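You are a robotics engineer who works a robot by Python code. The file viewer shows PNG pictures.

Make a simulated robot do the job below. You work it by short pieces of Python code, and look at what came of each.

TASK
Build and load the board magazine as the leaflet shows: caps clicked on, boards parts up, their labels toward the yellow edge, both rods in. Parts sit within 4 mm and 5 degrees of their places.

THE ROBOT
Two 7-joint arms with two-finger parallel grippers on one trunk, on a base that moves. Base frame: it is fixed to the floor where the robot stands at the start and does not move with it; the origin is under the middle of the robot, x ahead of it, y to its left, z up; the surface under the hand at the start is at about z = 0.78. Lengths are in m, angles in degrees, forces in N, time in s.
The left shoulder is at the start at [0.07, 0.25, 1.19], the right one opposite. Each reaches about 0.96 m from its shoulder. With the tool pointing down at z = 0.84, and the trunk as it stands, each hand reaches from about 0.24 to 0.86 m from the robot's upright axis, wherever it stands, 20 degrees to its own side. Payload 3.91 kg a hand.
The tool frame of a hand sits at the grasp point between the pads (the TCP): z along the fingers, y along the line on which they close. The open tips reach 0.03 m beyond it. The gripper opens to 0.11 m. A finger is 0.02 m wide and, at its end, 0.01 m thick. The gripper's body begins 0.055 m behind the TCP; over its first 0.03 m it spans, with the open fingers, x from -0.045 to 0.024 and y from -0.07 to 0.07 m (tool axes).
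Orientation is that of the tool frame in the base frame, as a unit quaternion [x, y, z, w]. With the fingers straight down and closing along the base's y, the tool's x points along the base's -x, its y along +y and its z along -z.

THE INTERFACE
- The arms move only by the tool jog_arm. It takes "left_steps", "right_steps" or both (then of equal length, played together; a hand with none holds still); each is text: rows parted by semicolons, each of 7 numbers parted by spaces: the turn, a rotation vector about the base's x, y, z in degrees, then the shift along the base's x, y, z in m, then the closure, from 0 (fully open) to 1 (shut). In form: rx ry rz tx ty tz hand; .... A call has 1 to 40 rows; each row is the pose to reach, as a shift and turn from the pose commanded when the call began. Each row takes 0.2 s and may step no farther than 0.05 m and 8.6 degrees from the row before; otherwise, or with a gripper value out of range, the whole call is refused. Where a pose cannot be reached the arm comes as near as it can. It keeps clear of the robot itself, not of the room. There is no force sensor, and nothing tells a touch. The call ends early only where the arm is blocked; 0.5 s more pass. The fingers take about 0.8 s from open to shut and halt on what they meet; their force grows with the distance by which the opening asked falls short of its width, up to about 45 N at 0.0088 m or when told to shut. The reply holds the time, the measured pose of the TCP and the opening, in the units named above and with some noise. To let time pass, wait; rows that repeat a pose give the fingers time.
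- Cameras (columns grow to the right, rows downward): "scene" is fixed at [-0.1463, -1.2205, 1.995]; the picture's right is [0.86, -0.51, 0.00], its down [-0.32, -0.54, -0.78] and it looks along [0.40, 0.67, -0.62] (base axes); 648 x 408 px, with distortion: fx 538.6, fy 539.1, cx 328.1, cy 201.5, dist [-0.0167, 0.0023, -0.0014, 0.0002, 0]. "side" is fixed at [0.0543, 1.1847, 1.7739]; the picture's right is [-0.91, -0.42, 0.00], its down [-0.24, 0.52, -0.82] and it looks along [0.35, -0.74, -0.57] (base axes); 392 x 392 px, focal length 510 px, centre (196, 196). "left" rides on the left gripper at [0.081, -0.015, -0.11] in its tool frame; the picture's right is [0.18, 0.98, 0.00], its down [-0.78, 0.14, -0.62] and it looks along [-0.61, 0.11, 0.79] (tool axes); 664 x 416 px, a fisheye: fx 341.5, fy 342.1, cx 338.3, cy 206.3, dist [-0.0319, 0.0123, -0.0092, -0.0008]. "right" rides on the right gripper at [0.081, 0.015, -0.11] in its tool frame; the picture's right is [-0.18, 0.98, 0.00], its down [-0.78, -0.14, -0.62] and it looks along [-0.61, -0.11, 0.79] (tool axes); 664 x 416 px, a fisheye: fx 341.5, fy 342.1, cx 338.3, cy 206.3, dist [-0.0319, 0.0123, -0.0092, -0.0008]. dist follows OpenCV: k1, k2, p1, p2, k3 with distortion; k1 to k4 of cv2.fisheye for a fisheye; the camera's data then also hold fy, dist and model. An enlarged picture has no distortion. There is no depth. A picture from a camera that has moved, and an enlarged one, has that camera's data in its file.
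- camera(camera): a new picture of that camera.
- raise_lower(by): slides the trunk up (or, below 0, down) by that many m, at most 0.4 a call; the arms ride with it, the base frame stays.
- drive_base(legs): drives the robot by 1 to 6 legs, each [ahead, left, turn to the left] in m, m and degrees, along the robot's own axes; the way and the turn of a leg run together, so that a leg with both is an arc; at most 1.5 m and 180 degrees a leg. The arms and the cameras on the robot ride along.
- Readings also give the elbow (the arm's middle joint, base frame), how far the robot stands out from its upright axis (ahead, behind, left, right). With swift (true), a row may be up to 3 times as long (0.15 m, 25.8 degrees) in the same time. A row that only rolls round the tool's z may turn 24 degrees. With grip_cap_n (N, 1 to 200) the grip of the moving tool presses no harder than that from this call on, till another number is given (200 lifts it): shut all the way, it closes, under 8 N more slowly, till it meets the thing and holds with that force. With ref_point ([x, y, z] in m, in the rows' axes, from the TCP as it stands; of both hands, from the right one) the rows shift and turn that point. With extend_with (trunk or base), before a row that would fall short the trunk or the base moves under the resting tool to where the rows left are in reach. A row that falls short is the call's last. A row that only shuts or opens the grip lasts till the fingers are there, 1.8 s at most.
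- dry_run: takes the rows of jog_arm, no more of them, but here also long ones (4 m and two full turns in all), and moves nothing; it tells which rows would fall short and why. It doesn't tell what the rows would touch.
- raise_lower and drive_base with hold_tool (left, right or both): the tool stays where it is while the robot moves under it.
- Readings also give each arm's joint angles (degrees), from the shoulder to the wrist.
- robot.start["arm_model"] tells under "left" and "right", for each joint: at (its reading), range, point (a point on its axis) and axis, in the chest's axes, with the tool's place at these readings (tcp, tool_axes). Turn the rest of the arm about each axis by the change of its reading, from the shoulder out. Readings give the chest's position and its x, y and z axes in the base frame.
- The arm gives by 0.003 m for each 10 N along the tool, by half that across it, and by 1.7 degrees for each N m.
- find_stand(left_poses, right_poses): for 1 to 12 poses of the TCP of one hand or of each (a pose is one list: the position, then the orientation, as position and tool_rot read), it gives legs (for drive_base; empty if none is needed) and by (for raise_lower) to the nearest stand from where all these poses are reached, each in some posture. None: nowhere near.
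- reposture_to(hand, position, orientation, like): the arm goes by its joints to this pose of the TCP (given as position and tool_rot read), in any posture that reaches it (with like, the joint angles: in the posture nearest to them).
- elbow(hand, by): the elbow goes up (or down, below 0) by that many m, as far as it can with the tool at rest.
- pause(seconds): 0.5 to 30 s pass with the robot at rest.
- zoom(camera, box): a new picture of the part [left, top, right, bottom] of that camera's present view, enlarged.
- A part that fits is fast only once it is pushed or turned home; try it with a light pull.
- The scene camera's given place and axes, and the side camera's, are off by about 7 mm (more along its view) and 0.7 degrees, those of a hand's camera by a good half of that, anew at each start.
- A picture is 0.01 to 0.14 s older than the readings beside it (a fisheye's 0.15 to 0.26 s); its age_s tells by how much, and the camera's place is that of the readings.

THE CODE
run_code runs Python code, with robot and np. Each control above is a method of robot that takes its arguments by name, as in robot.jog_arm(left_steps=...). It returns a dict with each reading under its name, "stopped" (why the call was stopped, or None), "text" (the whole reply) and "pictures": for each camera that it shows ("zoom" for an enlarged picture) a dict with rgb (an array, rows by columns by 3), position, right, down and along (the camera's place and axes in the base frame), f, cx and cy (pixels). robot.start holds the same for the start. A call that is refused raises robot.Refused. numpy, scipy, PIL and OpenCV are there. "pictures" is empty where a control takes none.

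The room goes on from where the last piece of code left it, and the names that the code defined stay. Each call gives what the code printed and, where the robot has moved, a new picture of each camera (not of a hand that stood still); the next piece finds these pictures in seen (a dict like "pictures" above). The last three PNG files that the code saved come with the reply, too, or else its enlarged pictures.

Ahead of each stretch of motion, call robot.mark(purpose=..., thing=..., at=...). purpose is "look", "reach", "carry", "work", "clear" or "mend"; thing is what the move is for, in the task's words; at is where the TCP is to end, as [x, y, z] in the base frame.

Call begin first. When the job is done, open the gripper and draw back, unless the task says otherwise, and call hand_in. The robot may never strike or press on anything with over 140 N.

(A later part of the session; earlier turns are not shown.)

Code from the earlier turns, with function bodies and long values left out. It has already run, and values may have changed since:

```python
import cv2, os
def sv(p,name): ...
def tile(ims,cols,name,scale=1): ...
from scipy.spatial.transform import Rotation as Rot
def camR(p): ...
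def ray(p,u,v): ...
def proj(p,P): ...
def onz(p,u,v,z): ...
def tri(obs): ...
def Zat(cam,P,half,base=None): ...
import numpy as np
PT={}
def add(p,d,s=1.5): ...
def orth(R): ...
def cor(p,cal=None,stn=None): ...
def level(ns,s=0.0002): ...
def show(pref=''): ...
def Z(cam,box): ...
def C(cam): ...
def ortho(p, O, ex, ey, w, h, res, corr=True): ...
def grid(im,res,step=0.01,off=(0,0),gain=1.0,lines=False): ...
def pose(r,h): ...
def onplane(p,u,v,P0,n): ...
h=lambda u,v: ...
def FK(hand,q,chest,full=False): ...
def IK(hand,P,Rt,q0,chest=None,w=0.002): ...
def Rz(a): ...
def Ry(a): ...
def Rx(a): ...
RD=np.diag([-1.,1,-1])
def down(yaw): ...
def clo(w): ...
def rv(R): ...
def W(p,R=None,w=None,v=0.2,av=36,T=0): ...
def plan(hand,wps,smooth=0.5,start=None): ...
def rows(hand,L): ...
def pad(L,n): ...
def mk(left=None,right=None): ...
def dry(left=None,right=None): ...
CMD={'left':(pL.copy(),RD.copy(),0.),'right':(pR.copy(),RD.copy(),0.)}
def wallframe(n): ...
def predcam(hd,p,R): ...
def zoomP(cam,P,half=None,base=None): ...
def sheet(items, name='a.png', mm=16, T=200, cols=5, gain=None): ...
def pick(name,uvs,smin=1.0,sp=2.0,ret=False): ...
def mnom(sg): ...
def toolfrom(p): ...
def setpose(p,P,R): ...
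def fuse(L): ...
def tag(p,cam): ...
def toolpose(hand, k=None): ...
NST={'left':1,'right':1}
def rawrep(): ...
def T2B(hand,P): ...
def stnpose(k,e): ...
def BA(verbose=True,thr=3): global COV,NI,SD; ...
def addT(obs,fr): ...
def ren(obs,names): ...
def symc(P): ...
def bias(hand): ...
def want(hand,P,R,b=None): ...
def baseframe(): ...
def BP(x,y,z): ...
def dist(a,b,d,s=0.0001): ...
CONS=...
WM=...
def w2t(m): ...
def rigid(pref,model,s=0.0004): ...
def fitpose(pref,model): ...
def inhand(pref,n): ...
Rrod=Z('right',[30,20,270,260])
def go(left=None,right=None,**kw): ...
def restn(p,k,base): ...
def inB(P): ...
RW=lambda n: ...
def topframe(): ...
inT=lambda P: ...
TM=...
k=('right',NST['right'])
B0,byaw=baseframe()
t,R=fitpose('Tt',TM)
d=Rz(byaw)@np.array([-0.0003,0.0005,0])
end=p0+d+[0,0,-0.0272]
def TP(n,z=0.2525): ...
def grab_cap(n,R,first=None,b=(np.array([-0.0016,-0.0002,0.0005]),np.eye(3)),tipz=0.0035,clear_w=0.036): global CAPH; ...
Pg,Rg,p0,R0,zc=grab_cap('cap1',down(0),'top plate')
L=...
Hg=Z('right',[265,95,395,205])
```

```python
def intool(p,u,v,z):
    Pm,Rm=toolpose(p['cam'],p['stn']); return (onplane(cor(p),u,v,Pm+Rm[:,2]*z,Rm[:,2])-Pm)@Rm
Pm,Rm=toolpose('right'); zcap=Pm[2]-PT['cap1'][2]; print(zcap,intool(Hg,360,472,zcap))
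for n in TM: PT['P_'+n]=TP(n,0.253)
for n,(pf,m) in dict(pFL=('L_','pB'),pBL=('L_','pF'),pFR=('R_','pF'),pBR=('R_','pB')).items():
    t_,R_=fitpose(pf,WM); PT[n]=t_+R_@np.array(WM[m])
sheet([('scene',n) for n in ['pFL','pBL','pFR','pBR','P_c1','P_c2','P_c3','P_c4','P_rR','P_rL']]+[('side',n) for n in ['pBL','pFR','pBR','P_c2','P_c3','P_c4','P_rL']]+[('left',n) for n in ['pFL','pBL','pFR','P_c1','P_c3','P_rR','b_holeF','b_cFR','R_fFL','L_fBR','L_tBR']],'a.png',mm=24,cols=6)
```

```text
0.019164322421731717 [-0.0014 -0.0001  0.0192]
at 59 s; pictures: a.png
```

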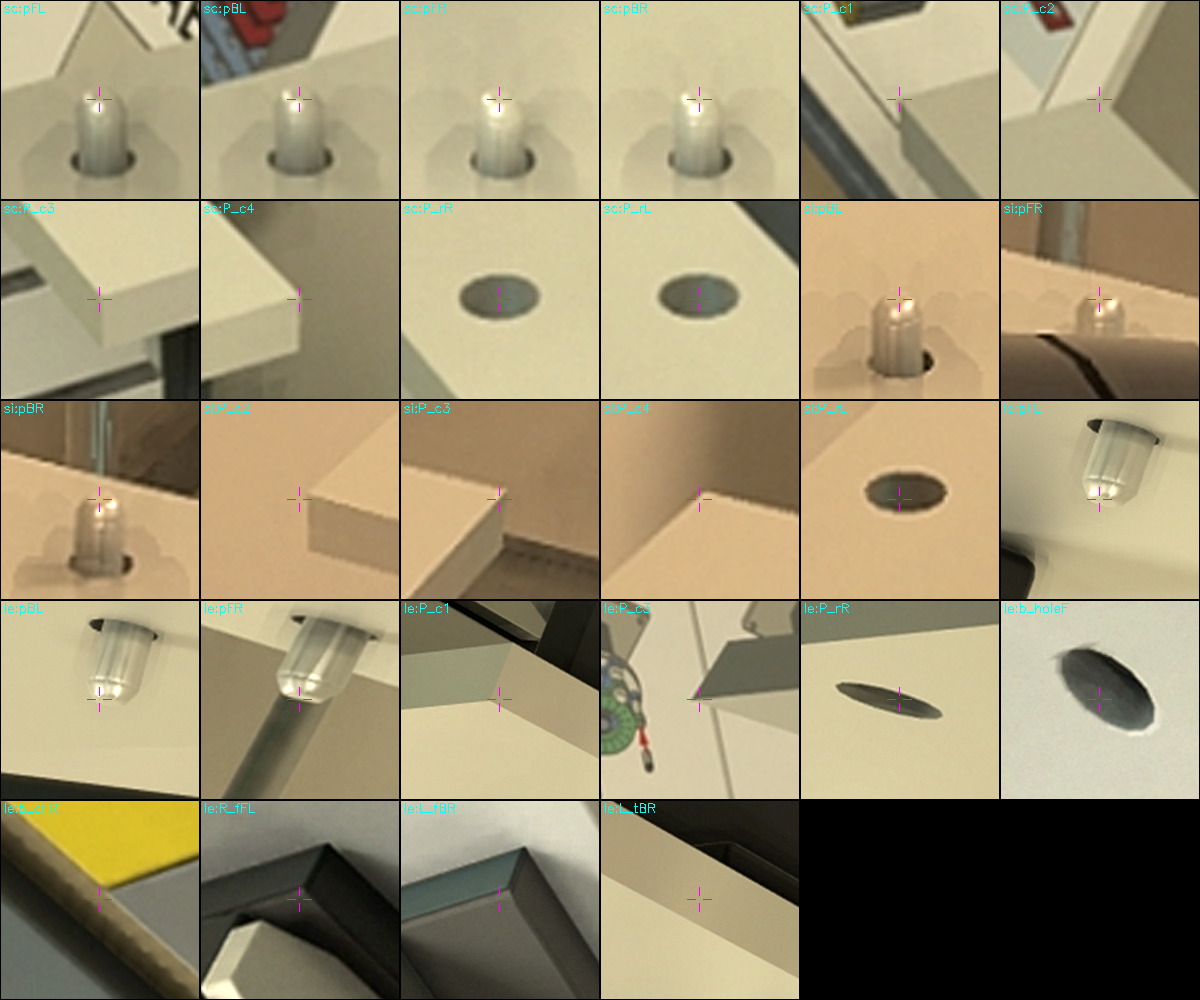

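```python
pick('a.png',[(101,96),(299,96),(501,99),(698,99),(901,102),(1102,99),(102,297),(298,294),(499,296),(699,296),(897,300),(1100,301),(98,502),(307,497),(505,490),(704,490),(906,492),(1102,500),(103,699),(299,696),(490,699),(693,699),(889,700),(1107,690),(107,888),(306,890),(509,888)])
CONS.append(rigid('P_',TM,0.0002)); CONS.append(level(['pFL','pBL','pFR','pBR'])); CONS+=[dist('pFL','pBL',.06),dist('pFR','pBR',.06)]
BA(); B0,byaw=baseframe()
for n in ['pFL','pBL','pFR','pBR','P_rR','P_rL','P_c1','P_c4']: print(n,inB(PT[n]))
def carry_cap(pin,ct,R,b,via=None):
    # ct: cap's top centre in the tool frame
    tgt=PT[pin]+[0,0,0.015+0.006]-R@ct
    Pt,Rt_=want('right',tgt,R,b); p0,R0,_=CMD['right']
    robot.mark(purpose='carry',thing='cap',at=tgt.tolist())
    zc=Pt[2]+0.025
    wp=[W(p0+[0,0,0.03],v=0.1),W(np.r_[p0[:2]*0.6+Pt[:2]*0.4+[-0.02,-0.01] if via is None else via,zc+0.005],v=0.22),W(np.r_[Pt[:2],zc],Rt_,v=0.22),W(Pt,v=0.06)]
    L=plan('right',wp)
    return L
ct=np.array([-0.0014,0,0.0192]); bm=(np.array([-0.0018,-0.0005,0.002]),Rot.from_rotvec(np.radians([0,0.1,0.1])).as_matrix())
L=carry_cap('pFR',ct,down(byaw),bm)
for l in L: print(l[0].round(3),end='; ')
r=go(right=L)
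def look_cap(pin,ct,name='a.png'):
    C('right'); cp=T2B('right',ct)
    sheet([('right','c_top',cp),('right',pin),('right','P_rR'),('left',pin),('left','c_bot',cp-[0,0,0.015]),('left','P_rR'),('scene','c_bot',cp-[0,0,0.015]),('side','c_bot',cp-[0,0,0.015])],name,mm=36,cols=4,T=300)
look_cap('pFR',ct)
```

```text
cost 263.7 dof 712
left [4.41 0.5  3.01] [-0.228  0.198 -0.073] sd [0.15 0.58 0.62] [0.054 0.052 0.046]
right [ 0.05  0.84 -5.3 ] [0.019 0.529 0.403] sd [0.14 0.58 0.63] [0.054 0.055 0.052]
scene [ -7.64  -3.3  -10.03] [ 0.456 -0.154 -0.088] sd [1.78 1.45 1.19] [0.044 0.058 0.044]
side [ 0.18  3.74 -1.08] [ 0.033 -0.14  -0.337] sd [1.3  1.34 1.1 ] [0.046 0.05  0.047]
pFL [-30.4  89.6 262.9]
pBL [ 29.6  89.5 262.9]
pFR [-30.3 -90.3 263. ]
pBR [ 29.7 -89.9 262.9]
P_rR [-61.9  -0.9 254. ]
P_rL [ 61.1  -0.7 253.9]
P_c1 [-75.5 109.  253.7]
P_c4 [  74.7 -110.7  254.2]
[ 0.395 -0.335  0.822]; [ 0.395 -0.335  0.834]; [ 0.396 -0.329  0.859]; [ 0.399 -0.318  0.894]; [ 0.402 -0.303  0.934]; [ 0.406 -0.288  0.974]; [ 0.409 -0.273  1.013]; [ 0.413 -0.257  1.053]; [ 0.417 -0.241  1.092]; [ 0.426 -0.217  1.116]; [ 0.44  -0.185  1.125]; [ 0.458 -0.147  1.124]; [ 0.476 -0.108  1.123]; [ 0.493 -0.073  1.121]; [ 0.502 -0.052  1.115]; [ 0.505 -0.046  1.105]; [ 0.505 -0.046  1.098]; [ 0.505 -0.046  1.096]; right t 62.8 at [ 0.5045 -0.0463  1.097 ] err mm [-0.7  0.1  1.2] deg [0.12 0.21 0.46] w 0.0171 q [97.0, 26.2, -82.9, 108.1, -80.9, 97.5, -94.5]
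at 63 s; pictures: scene, right, side, a.png
```

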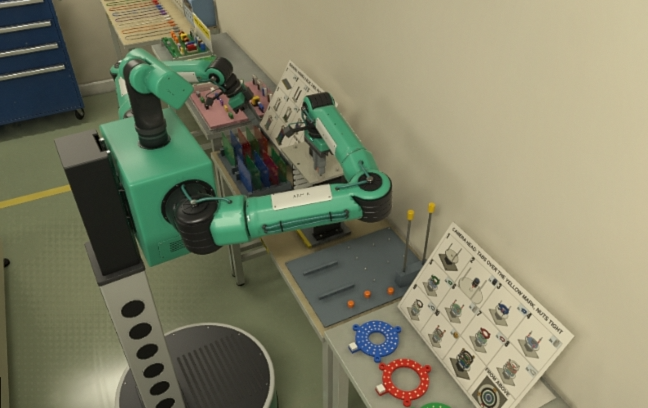

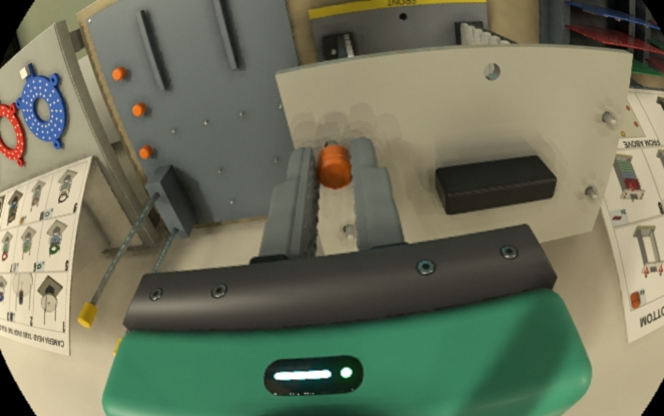

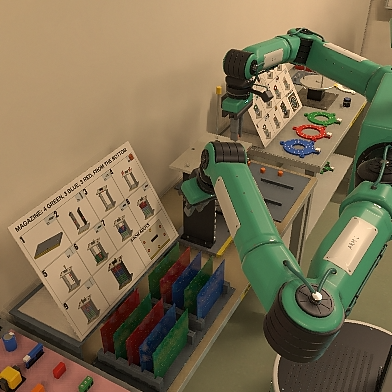

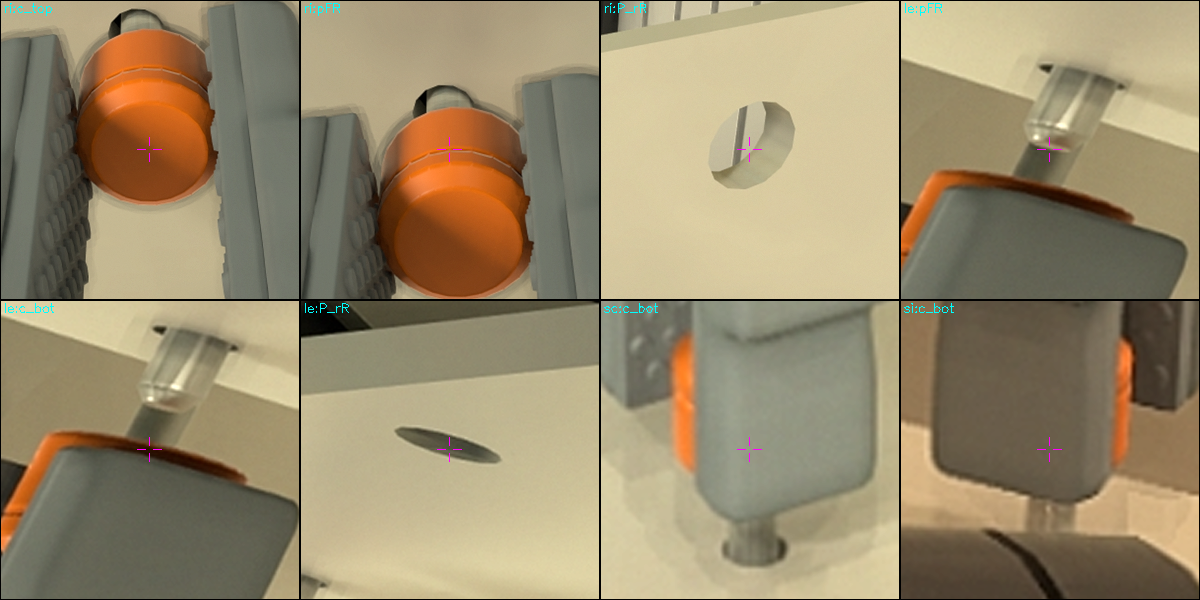

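```python
pick('a.png',[(752,145)])
sheet([('right',n) for n in ['pBR','pFL','pBL','P_c3','P_c1','b_holeF']],'b.png',mm=20,cols=6)
```

```text
at 63 s; pictures: b.png
```

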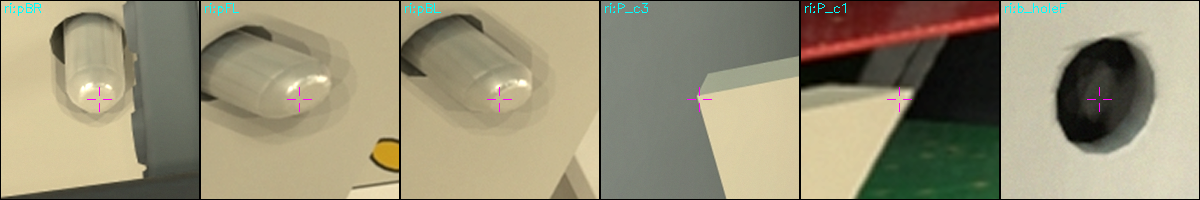

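```python
pick('b.png',[(98,98),(306,93),(506,95),(697,96),(914,91),(1106,96)])
BA(False); B0,byaw=baseframe()
d=PT['pFR']-T2B('right',ct); print(d*1000,bias('right')[0],rv(toolpose('right')[1]@RD))
def press_cap(pin,ct,extra=0.006):
    global PH
    cp=T2B('right',ct); d=PT[pin]-cp; p0,R0,_=CMD['right']
    dz=B0[2]+0.254+0.015-cp[2]
    PH=p0+[d[0],d[1],dz]
    robot.mark(purpose='work',thing='cap',at=(PH+bias('right')[0]).tolist())
    return go(right=plan('right',[W(p0+[d[0],d[1],-0.003],v=0.02),W(PH-[0,0,extra],v=0.018)],smooth=0.3))
r=press_cap('pFR',ct)
def look_seat(pin,name='a.png'):
    C('right'); cp=np.r_[PT[pin][:2],B0[2]+0.269]
    sheet([('right','c_top',cp),('left','c_bot',cp-[0,0,0.015]),('scene','c_bot',cp-[0,0,0.015]),('side','c_bot',cp-[0,0,0.015])],name,mm=36,cols=4,T=300)
look_seat('pFR'); print(PH)
```

```text
[ -0.5964  -0.8198 -19.845 ] [-0.0012  0.0002  0.0008] [ 0.0982  0.0599 -2.5318]
right t 64.3 at [ 0.5034 -0.047   1.0826] err mm [-1.2  0.2  6.5] deg [ 0.11 -0.13  0.23] w 0.0171 q [95.8, 26.5, -83.6, 108.8, -82.5, 96.6, -94.4]
[ 0.5046 -0.0472  1.0821]
at 64 s; pictures: scene, right, side, a.png
```

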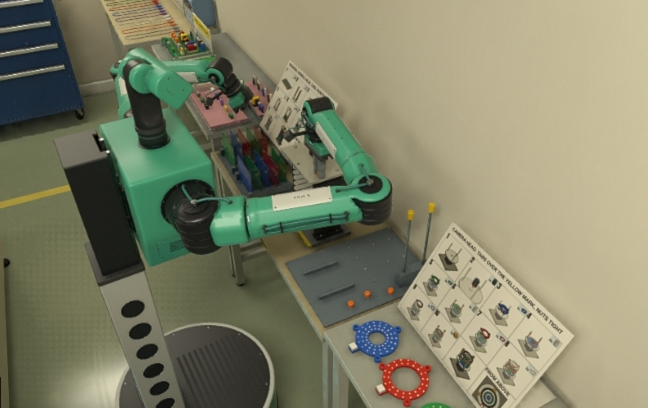

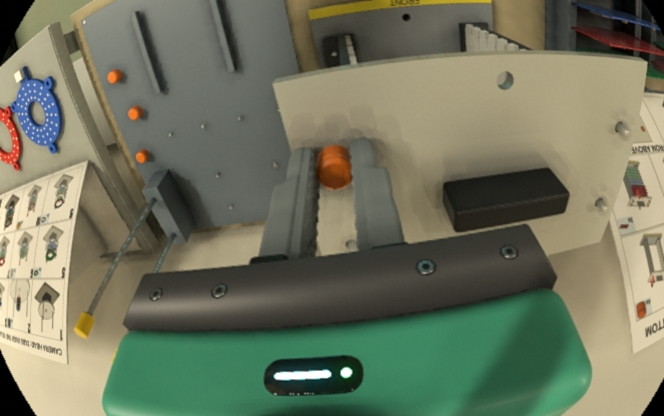

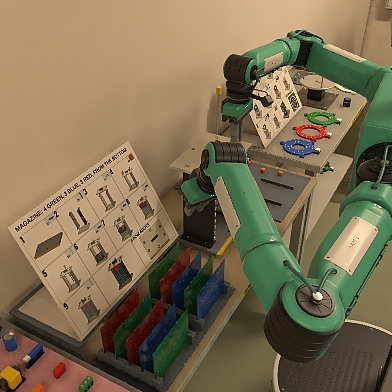

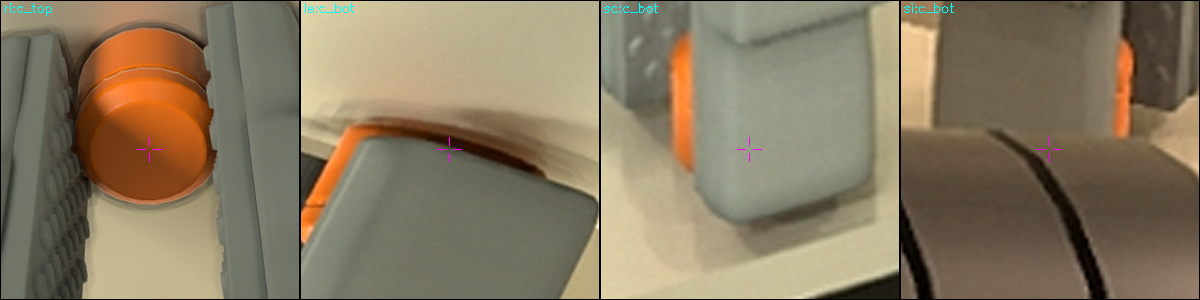

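```python
def pull_cap(pin,up=0.002):
    cp=np.r_[PT[pin][:2],B0[2]+0.262]
    a=[zoomP(c,cp) for c in('left','scene','side')]; ra=Z('right',[440,40,600,200])
    robot.mark(purpose='work',thing='cap',at=(PH+bias('right')[0]+[0,0,up]).tolist())
    r=go(right=plan('right',[W(PH+[0,0,up],v=0.025)],smooth=0.2))
    b=[zoomP(c,cp) for c in('left','scene','side')]
    ims=[]
    for p in a+b:
        q=cor(p); ex=q['right']; ey=np.cross(q['along'],ex)
        im=ortho(p,cp,ex,ey,0.036,0.036,0.00012); ims.append(grid(im,0.00012,0.005,gain=min(3,220/np.percentile(im,99))))
    tile(ims,3,'b.png'); return r
r=pull_cap('pFR')
```

```text
right t 65.1 at [ 0.5037 -0.047   1.0827] err mm [-0.9  0.2 -1.4] deg [0.01 0.21 0.23] w 0.0171 q [95.9, 26.3, -83.5, 108.6, -82.1, 96.9, -94.4]
at 65 s; pictures: scene, side, b.png
```

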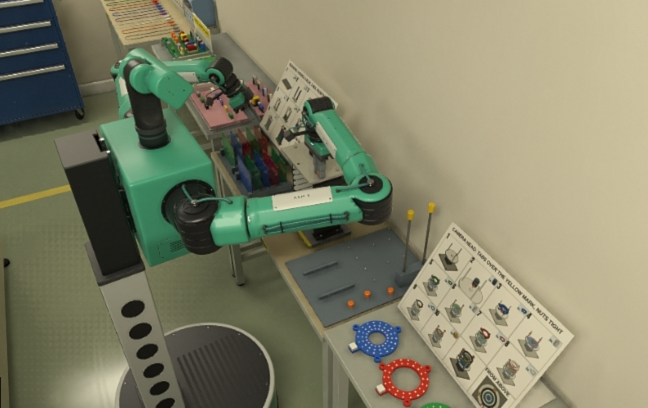

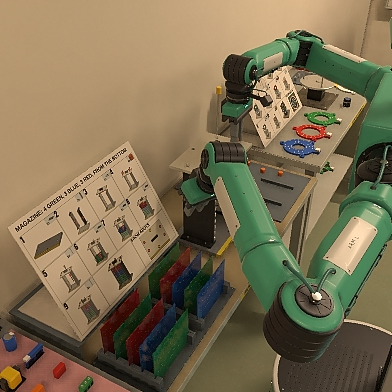

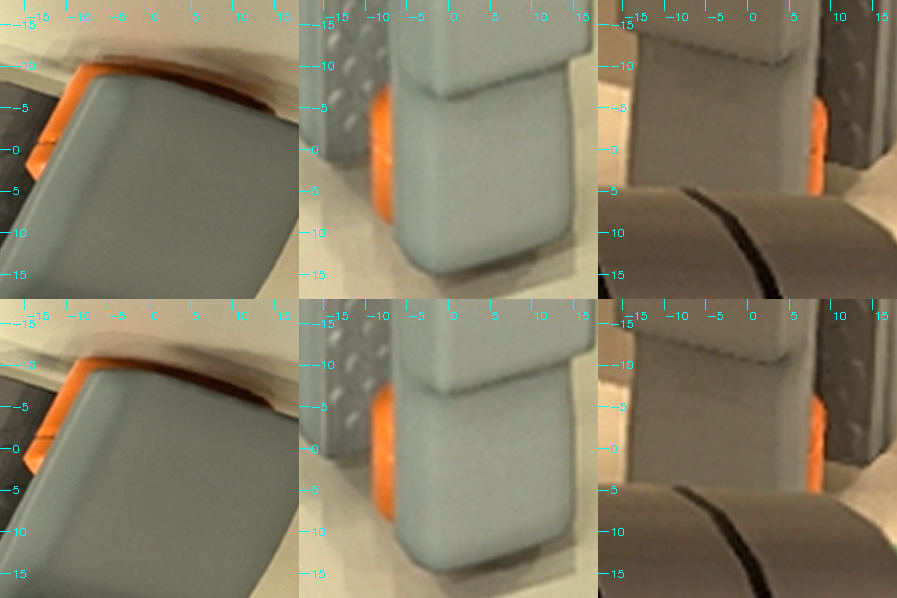

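```python
def to_cap(n,R,**kw):
    Pg,Rg,p0,R0,zc=grab_cap(n,R,clear_w=0.032,**kw)
    zc=1.128 if p0[1]>0 else 1.118
    back=Pg-Rg[:,2]*0.06
    L=plan('right',[W([p0[0],p0[1],zc],v=0.12),W([0.5*p0[0]+0.5*back[0]-0.01,-0.18,zc],v=0.23),W(back,Rg,v=0.23),W(Pg,v=0.08)])
    return L+[(Pg,Rg,1.0)]
r=go(right=to_cap('cap2',down(0),b=(np.array([-0.0024,-0.0002,0.0008]),np.eye(3))))
Hg=Z('right',[265,95,395,205]); sv(Hg,'a.png')
def findcap(p,z):
    # top face centre of the held cap from the orange silhouette's far end
    im=p['rgb'].astype(float); m=((im[...,0]>1.35*im[...,1])&(im[...,0]>2.0*im[...,2])&(im[...,0]>60)).astype(np.uint8)
    n,lab,st,cen=cv2.connectedComponentsWithStats(m); j=lab[400,360]
    return m,lab==j
Pm,Rm=toolpose('right'); print(Pm[2]-PT['cap2'][2],(PT['cap2']-Pm)@Rm)
```

```text
right t 71.7 at [ 0.4357 -0.3432  0.8195] err mm [-2.5 -0.1  1.4] deg [-0.11  0.    0.11] w 0.0167 q [68.3, 69.4, -95.6, 120.5, -110.6, 72.0, -125.3]
0.019301799446367673 [ 0.0003 -0.0009  0.0193]
at 72 s; pictures: scene, right, side, a.png
```

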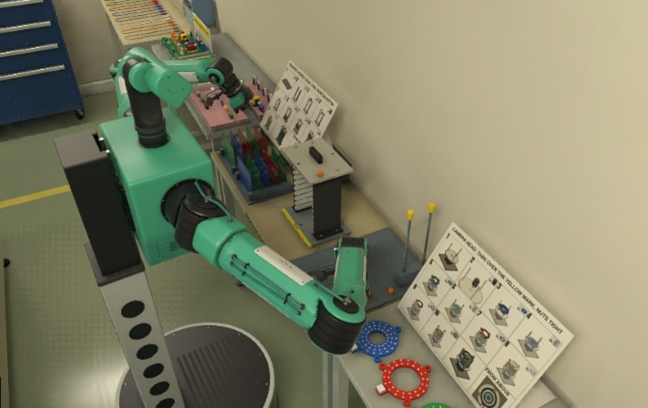

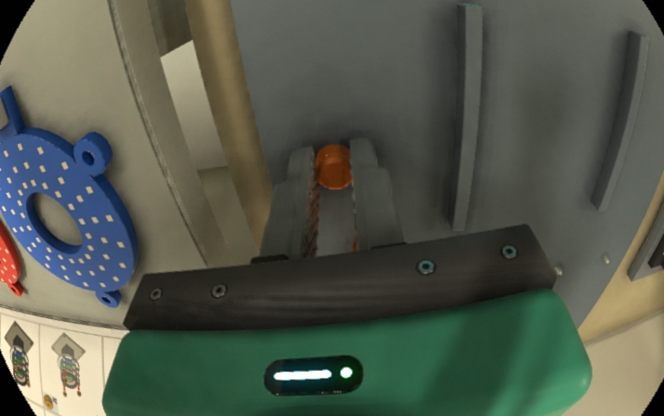

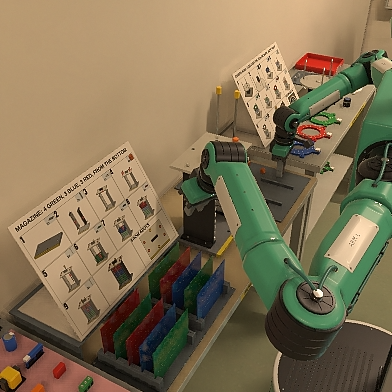

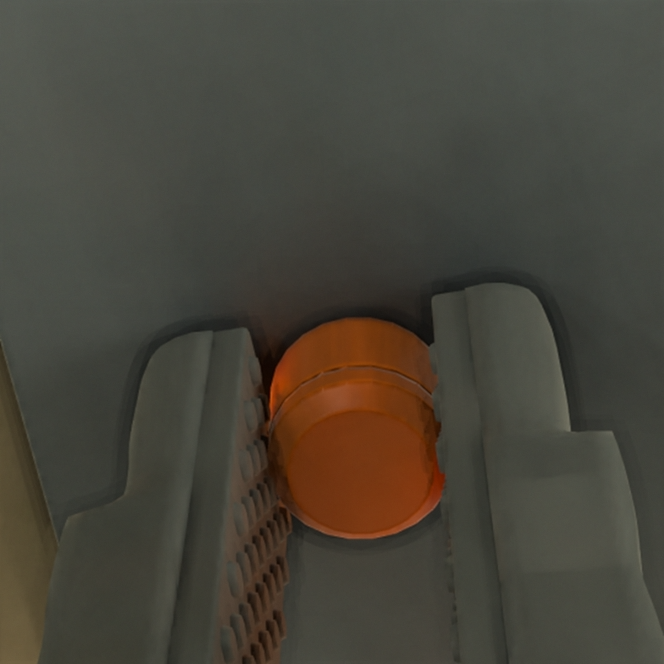

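```python
ct=intool(Hg,358,470,0.0192); print(ct)
bm=(np.array([-0.0015,0.0003,0.001]),Rot.from_rotvec(np.radians([0,0.1,-0.2])).as_matrix())
L=carry_cap('pFL',ct,down(byaw),bm,via=np.array([0.45,-0.2]))
for l in L: print(l[0].round(3),end='; ')
r=go(right=L); C('right')
cp=T2B('right',ct)
sheet([('right','c_top',cp)]+[('right',n) for n in ['pBL','pBR','P_rR','P_c1','P_c3']]+[('left','c_bot',cp-[0,0,0.015]),('left','pFL'),('left','P_rR'),('left','P_c1'),('scene','pFL')],'a.png',mm=24,cols=6)
```

```text
[-0.0012 -0.0003  0.0192]
[ 0.438 -0.343  0.822]; [ 0.438 -0.343  0.833]; [ 0.439 -0.336  0.857]; [ 0.44  -0.322  0.888]; [ 0.441 -0.303  0.925]; [ 0.443 -0.284  0.962]; [ 0.445 -0.265  1.   ]; [ 0.446 -0.246  1.037]; [ 0.448 -0.227  1.074]; [ 0.45  -0.205  1.105]; [ 0.455 -0.174  1.123]; [ 0.462 -0.136  1.126]; [ 0.47  -0.095  1.125]; [ 0.478 -0.054  1.125]; [ 0.486 -0.013  1.124]; [0.494 0.028 1.123]; [0.502 0.069 1.123]; [0.509 0.105 1.121]; [0.513 0.127 1.115]; [0.514 0.133 1.106]; [0.514 0.133 1.099]; [0.514 0.133 1.097]; right t 77.3 at [0.5136 0.1343 1.0974] err mm [-0.7  1.6  0.6] deg [0.01 0.1  0.08] w 0.0167 q [98.8, 0.9, -85.1, 86.3, -81.7, 95.4, -90.6]
at 77 s; pictures: scene, right, side, a.png
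```

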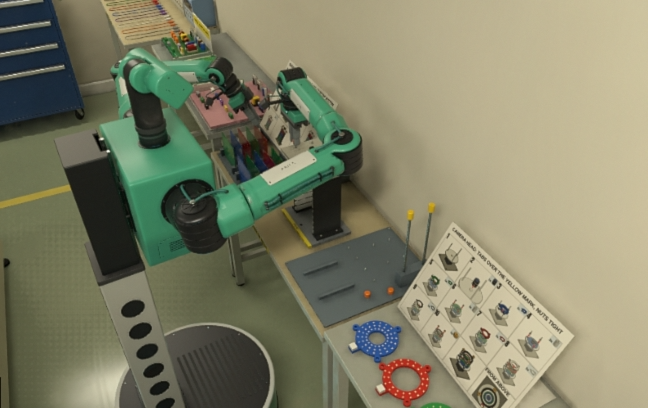

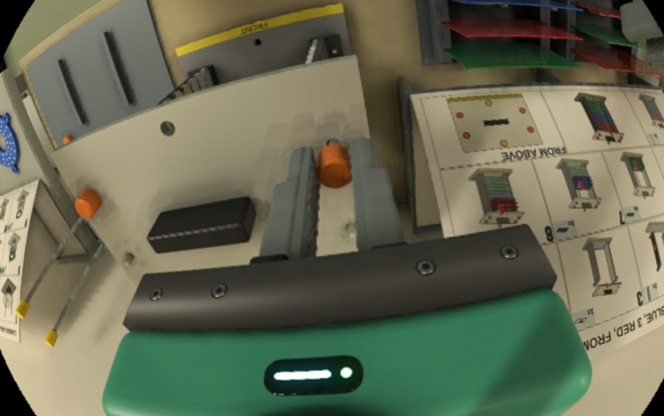

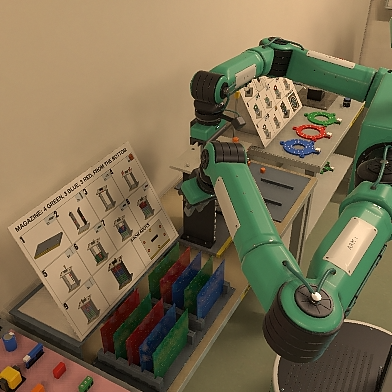

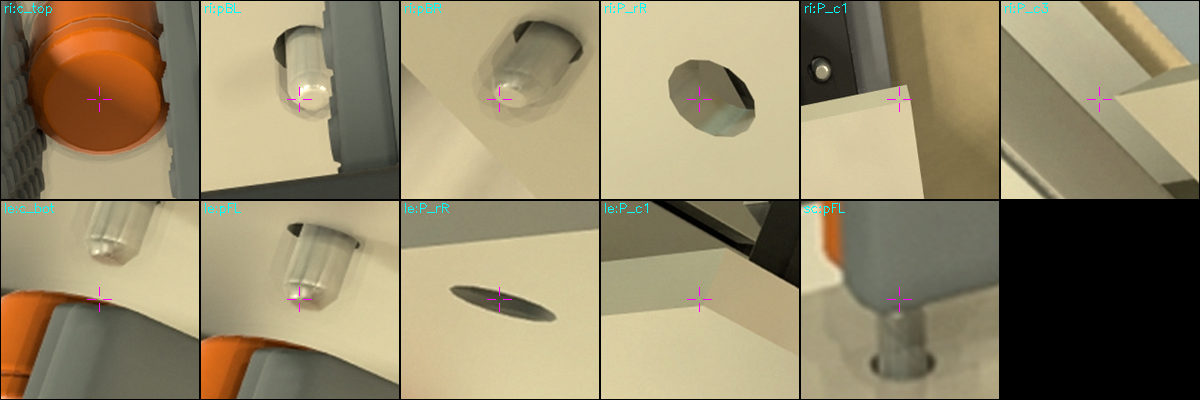

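```python
pick('a.png',[(312,97),(509,94),(712,98),(910,97),(1115,97),(303,303),(503,303),(703,306)])
BA(False); B0,byaw=baseframe()
d=PT['pFL']-T2B('right',ct); print(d*1000,bias('right')[0],rv(toolpose('right')[1]@RD))
r=press_cap('pFL',ct); print(PH)
if r['right_position'][2]-PH[2]<0.003: r=pull_cap('pFL')
```

```text
[ -0.8509   0.0743 -20.7118] [-0.0006  0.0004  0.0008] [-0.0269  0.045  -3.1247]
right t 79.0 at [0.5117 0.1327 1.0821] err mm [-1.7 -0.   5.9] deg [ 0.34 -0.14  0.08] w 0.0167 q [97.6, 1.1, -86.0, 87.2, -83.0, 94.1, -90.2]
[0.5134 0.1327 1.0822]
right t 79.8 at [0.512  0.1327 1.0821] err mm [-1.4 -0.  -2.1] deg [ 0.12  0.1  -0.03] w 0.0167 q [97.6, 1.0, -85.9, 87.1, -82.8, 94.3, -90.2]
at 80 s; pictures: scene, right, side, b.png
```

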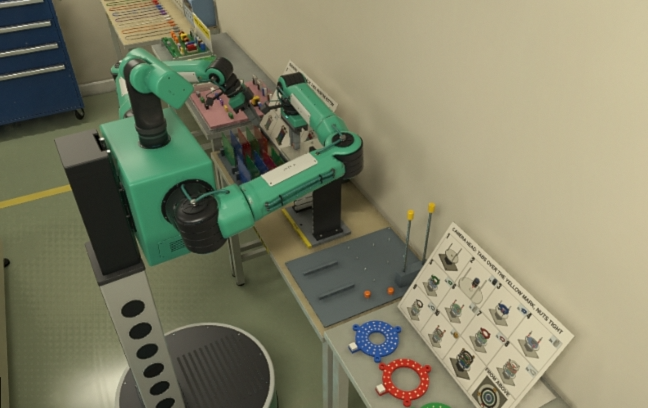

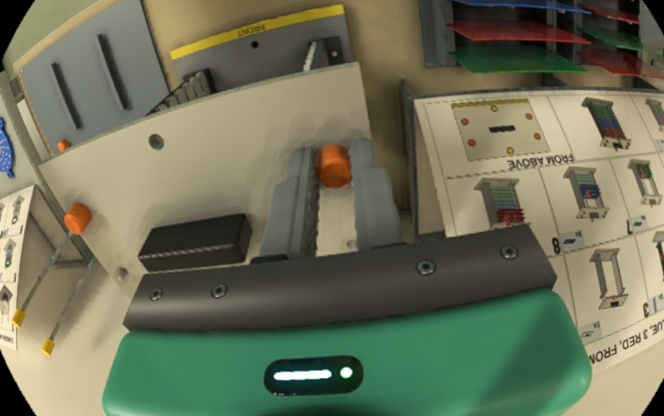

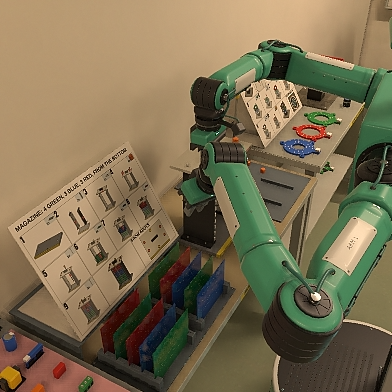

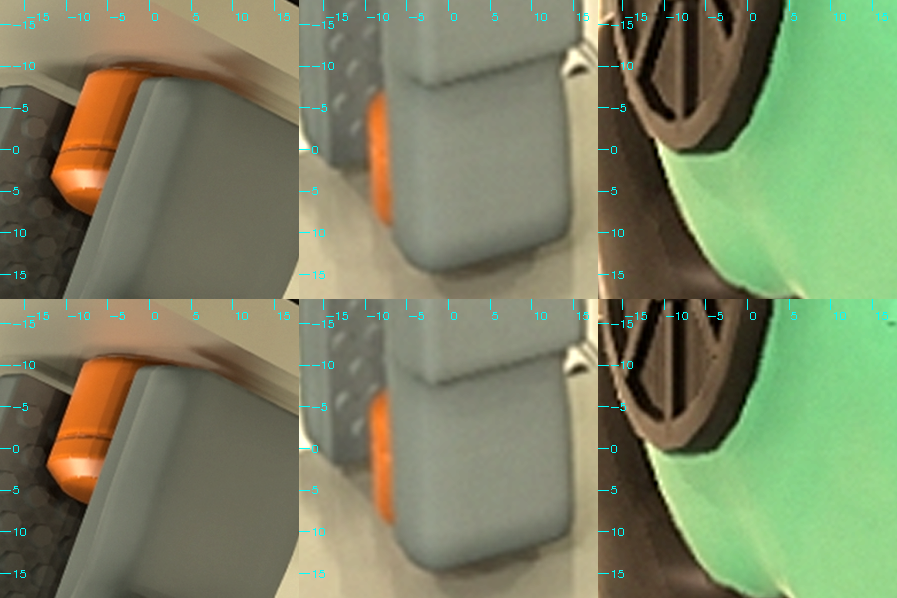

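```python
r=go(right=to_cap('cap3',down(0),b=(np.array([-0.0015,-0.0002,0.0008]),np.eye(3))))
Hg=Z('right',[265,95,395,205]); sv(Hg,'a.png')
Pm,Rm=toolpose('right'); print((PT['cap3']-Pm)@Rm)
Sn=Z('scene',[380,200,480,340]); sv(Sn,'b.png')
```

```text
right t 86.7 at [ 0.498  -0.3369  0.8188] err mm [-2.5 -1.6  0.6] deg [ 0.34  0.11 -0.11] w 0.0167 q [71.8, 63.1, -95.3, 111.0, -105.9, 72.8, -129.1]
[-0.0012  0.0007  0.0184]
at 87 s; pictures: scene, right, side, a.png, b.png
```

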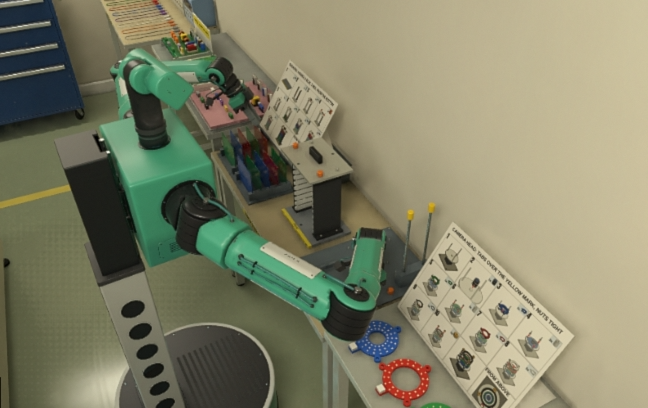

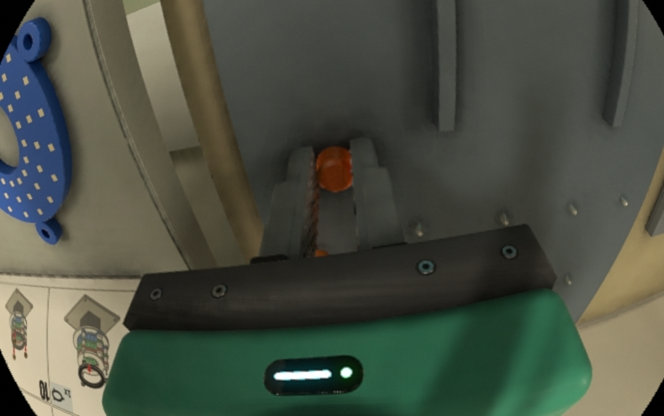

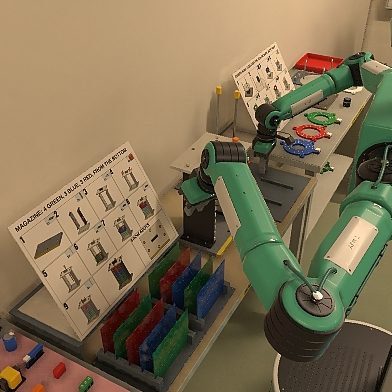

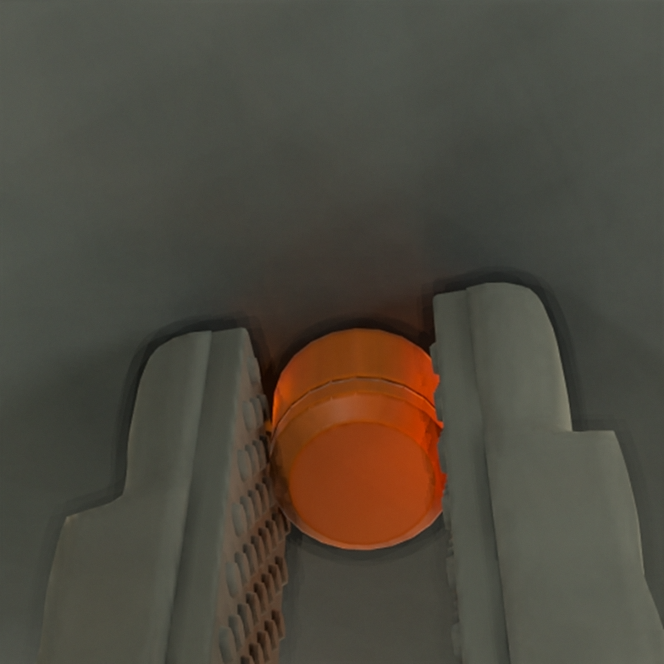

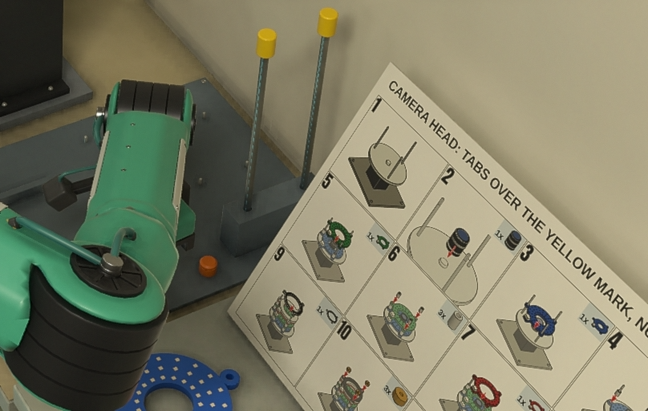

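```python
print('nb leaflet BL',tri([(cor(Sn),228,313),(cor(Rrod),360,158)]))
ct=intool(Hg,360,483,0.0187); print(ct)
bm=(np.array([-0.0012,0.0005,0.0005]),Rot.from_rotvec(np.radians([0,0.1,-0.1])).as_matrix())
L=carry_cap('pBL',ct,down(byaw),bm,via=np.array([0.51,-0.2]))
for l in L: print(l[0].round(3),end='; ')
r=go(right=L); C('right')
cp=T2B('right',ct)
sheet([('right','c_top',cp)]+[('right',n) for n in ['P_rL','pBR','P_rR','P_c2','P_c4','P_c3']]+[('left','c_bot',cp-[0,0,0.015]),('left','pBL'),('left','P_rR'),('left','P_c1'),('side','pBL')],'a.png',mm=24,cols=6)
```

```text
nb leaflet BL (array([ 0.5296, -0.4413,  0.8234]), [0.2, 0.2])
[-0.0024 -0.0004  0.0187]
[ 0.5   -0.335  0.822]; [ 0.501 -0.335  0.835]; [ 0.501 -0.327  0.86 ]; [ 0.502 -0.313  0.895]; [ 0.503 -0.294  0.934]; [ 0.505 -0.275  0.973]; [ 0.506 -0.256  1.012]; [ 0.507 -0.237  1.051]; [ 0.509 -0.218  1.089]; [ 0.512 -0.191  1.115]; [ 0.519 -0.155  1.126]; [ 0.527 -0.113  1.126]; [ 0.535 -0.07   1.125]; [ 0.543 -0.027  1.124]; [0.551 0.015 1.124]; [0.559 0.058 1.123]; [0.567 0.098 1.122]; [0.571 0.122 1.116]; [0.573 0.13  1.107]; [0.573 0.13  1.099]; [0.573 0.13  1.097]; right t 91.9 at [0.5714 0.1296 1.0988] err mm [-1.3 -0.1  2. ] deg [-0.23 -0.01  0.1 ] w 0.0167 q [98.2, -0.4, -85.5, 76.0, -83.4, 96.3, -99.8]
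at 92 s; pictures: scene, right, side, a.png
```

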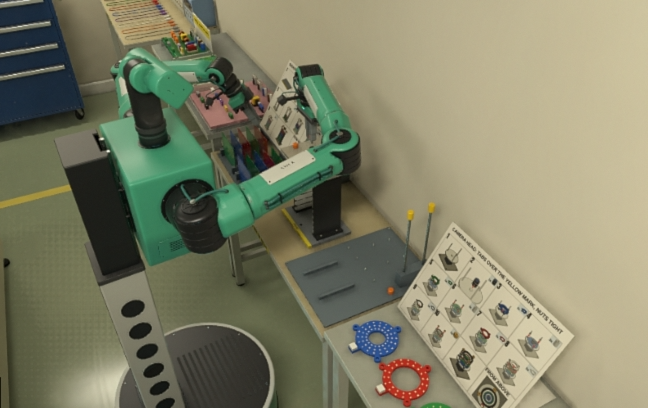

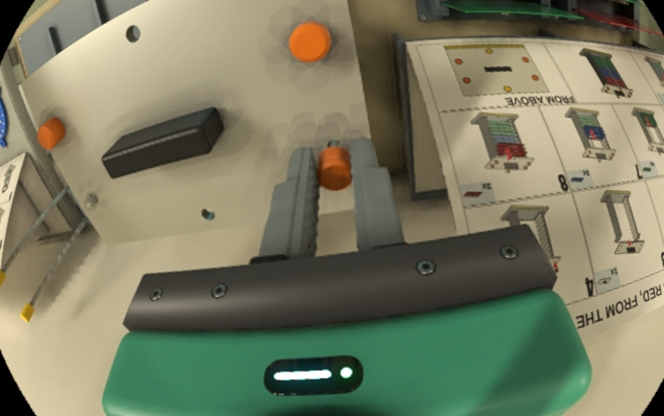

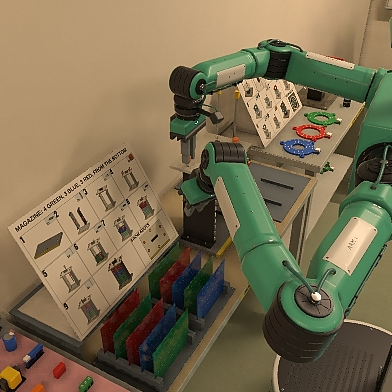

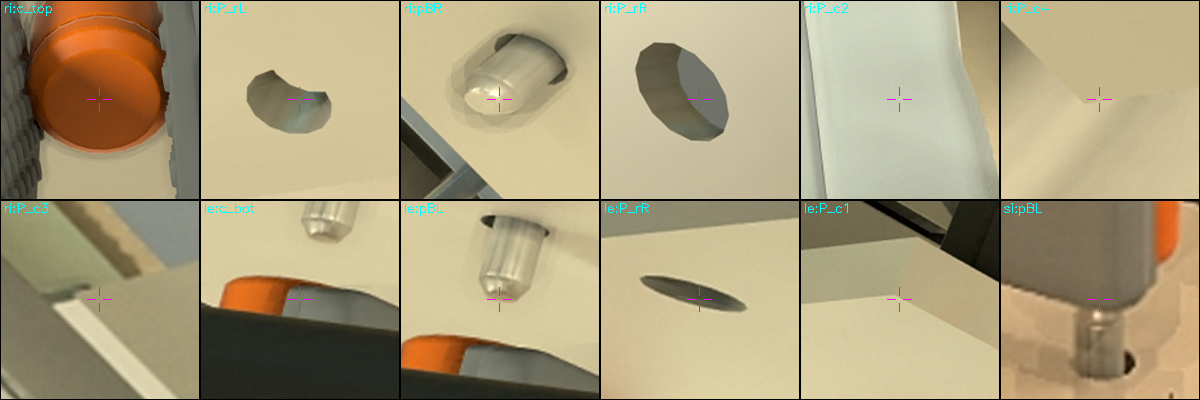

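```python
pick('a.png',[(289,101),(485,99),(682,91),(1087,104),(500,294),(693,293),(897,295)])
BA(False); B0,byaw=baseframe()
d=PT['pBL']-T2B('right',ct); print(d*1000,bias('right')[0],rv(toolpose('right')[1]@RD))
r=press_cap('pBL',ct); print(PH)
if r['right_position'][2]-PH[2]<0.003: r=pull_cap('pBL')
```

```text
[ -0.4829   0.197  -21.6838] [-0.0008  0.0004  0.0012] [-0.1996 -0.1521 -2.9726]
right t 93.7 at [0.5726 0.1308 1.081 ] err mm [0.4 1.  5.6] deg [-0.   -0.24 -0.02] w 0.0167 q [97.0, -0.4, -86.3, 76.6, -84.6, 94.9, -99.5]
[0.5722 0.1298 1.0814]
right t 94.6 at [0.5722 0.131  1.0812] err mm [-0.   1.2 -2.2] deg [-0.11  0.1   0.1 ] w 0.0167 q [97.0, -0.4, -86.2, 76.5, -84.2, 95.2, -99.6]
at 95 s; pictures: scene, right, side, b.png
```

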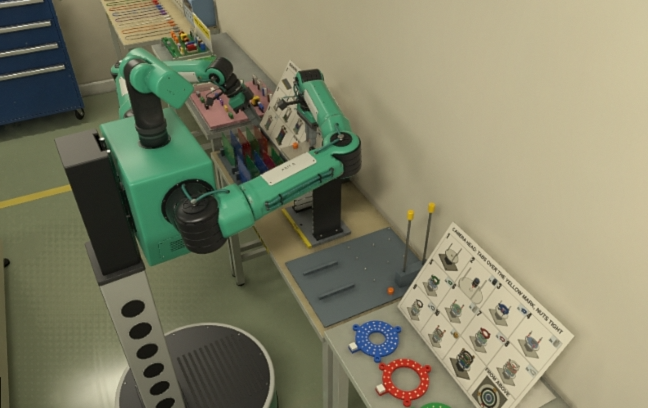

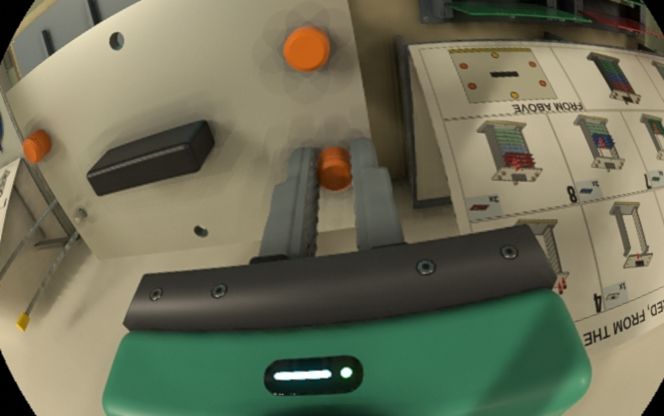

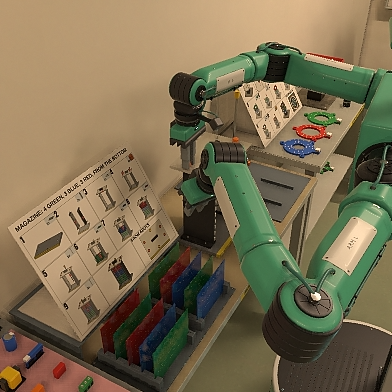

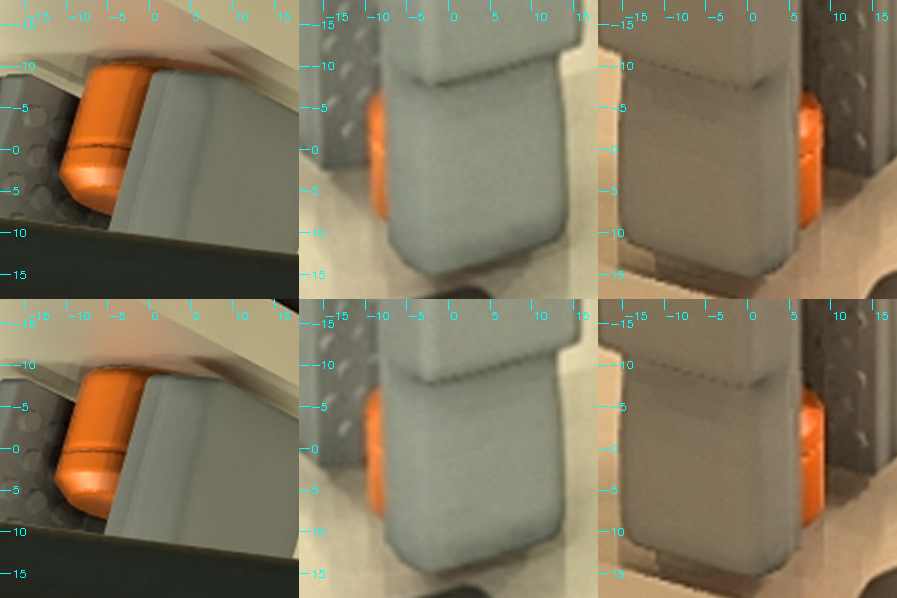

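```python
R4=Ry(-15)@RD
Pg,Rg,p0,R0,zc=grab_cap('cap4',R4,clear_w=0.032,b=(np.array([-0.0018,-0.0005,0.0005]),np.eye(3)))
back=Pg-Rg[:,2]*0.06
L=plan('right',[W([p0[0],p0[1],1.13],v=0.12),W([0.535,-0.18,1.13],Rg,v=0.23),W(back,Rg,v=0.22),W(Pg,v=0.07)])
print(Pg,back); dry(right=L)
r=go(right=L+[(Pg,Rg,1.0)])
Hg=Z('right',[265,95,395,205]); sv(Hg,'a.png')
Pm,Rm=toolpose('right'); print((PT['cap4']-Pm)@Rm)
```

```text
[ 0.5621 -0.3601  0.8202] [ 0.5465 -0.3601  0.8782]
23 rows: every row is in reach
right t 101.4 at [ 0.5598 -0.3614  0.8215] err mm [-2.3 -1.3  1.3] deg [ 0.03  0.18 -0.23] w 0.0168 q [72.1, 63.9, -96.4, 107.2, -117.1, 61.1, -128.6]
[-0.001   0.0009  0.0223]
at 101 s; pictures: scene, right, side, a.png
```

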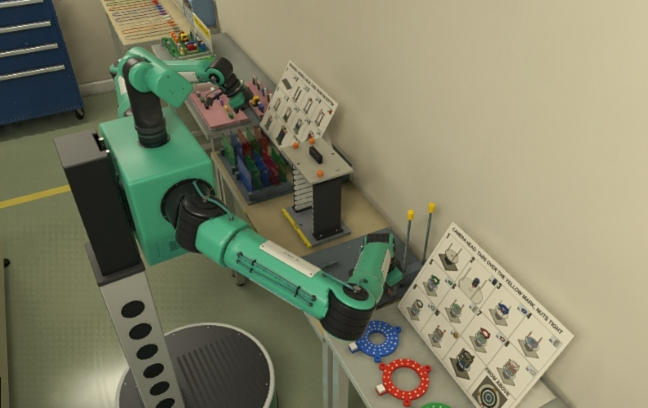

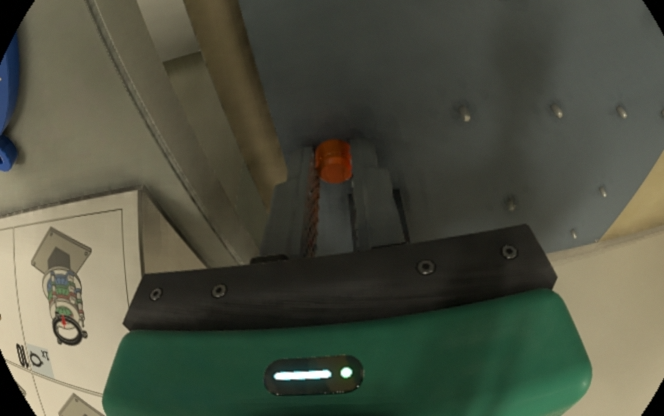

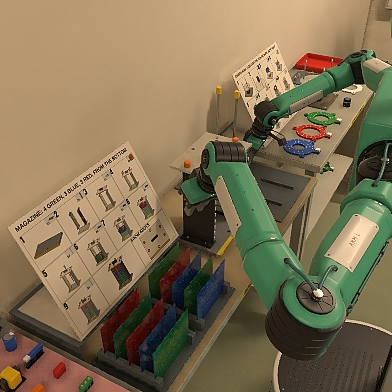

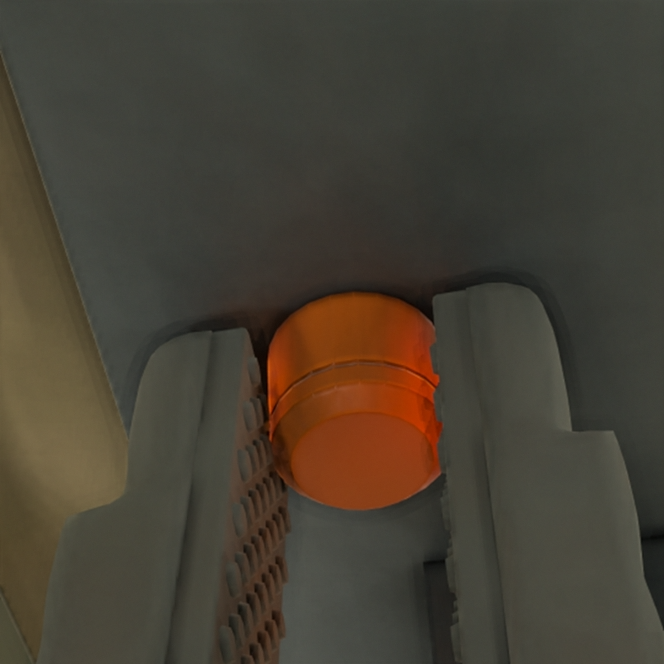

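```python
ct=(onz(cor(Hg),360,460,PT['cap4'][2])-Pm)@Rm; print(ct)
bm=(np.array([-0.0012,0.0,0.001]),Rot.from_rotvec(np.radians([0,0.1,0.1])).as_matrix())
L=carry_cap('pBR',ct,Rz(byaw)@R4,bm,via=np.array([0.54,-0.2]))
for l in L: print(l[0].round(3),end='; ')
r=go(right=L); C('right')
cp=T2B('right',ct)
sheet([('right','c_top',cp)]+[('right',n) for n in ['P_rL','pBR','P_rR','P_c2','P_c4']]+[('scene','c_bot',cp-[0,0,0.015]),('scene','pBR'),('side','c_bot',cp-[0,0,0.015]),('side','pBR'),('left','c_bot',cp-[0,0,0.015]),('left','pBR')],'a.png',mm=30,cols=6)
```

```text
[-0.0024 -0.0003  0.0227]
[ 0.562 -0.36   0.824]; [ 0.562 -0.359  0.837]; [ 0.561 -0.351  0.862]; [ 0.558 -0.334  0.895]; [ 0.555 -0.313  0.933]; [ 0.553 -0.291  0.971]; [ 0.55  -0.269  1.008]; [ 0.547 -0.248  1.046]; [ 0.544 -0.226  1.084]; [ 0.542 -0.2    1.113]; [ 0.544 -0.165  1.126]; [ 0.549 -0.122  1.126]; [ 0.554 -0.082  1.124]; [ 0.557 -0.057  1.119]; [ 0.558 -0.049  1.109]; [ 0.558 -0.049  1.102]; [ 0.558 -0.049  1.099]; right t 105.5 at [ 0.5555 -0.0482  1.0998] err mm [-2.1  1.   0.8] deg [-0.07  0.04  0.09] w 0.0168 q [99.1, 26.2, -86.0, 107.5, -94.9, 93.7, -96.3]
out of view right P_rR
at 106 s; pictures: scene, right, side, a.png
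```

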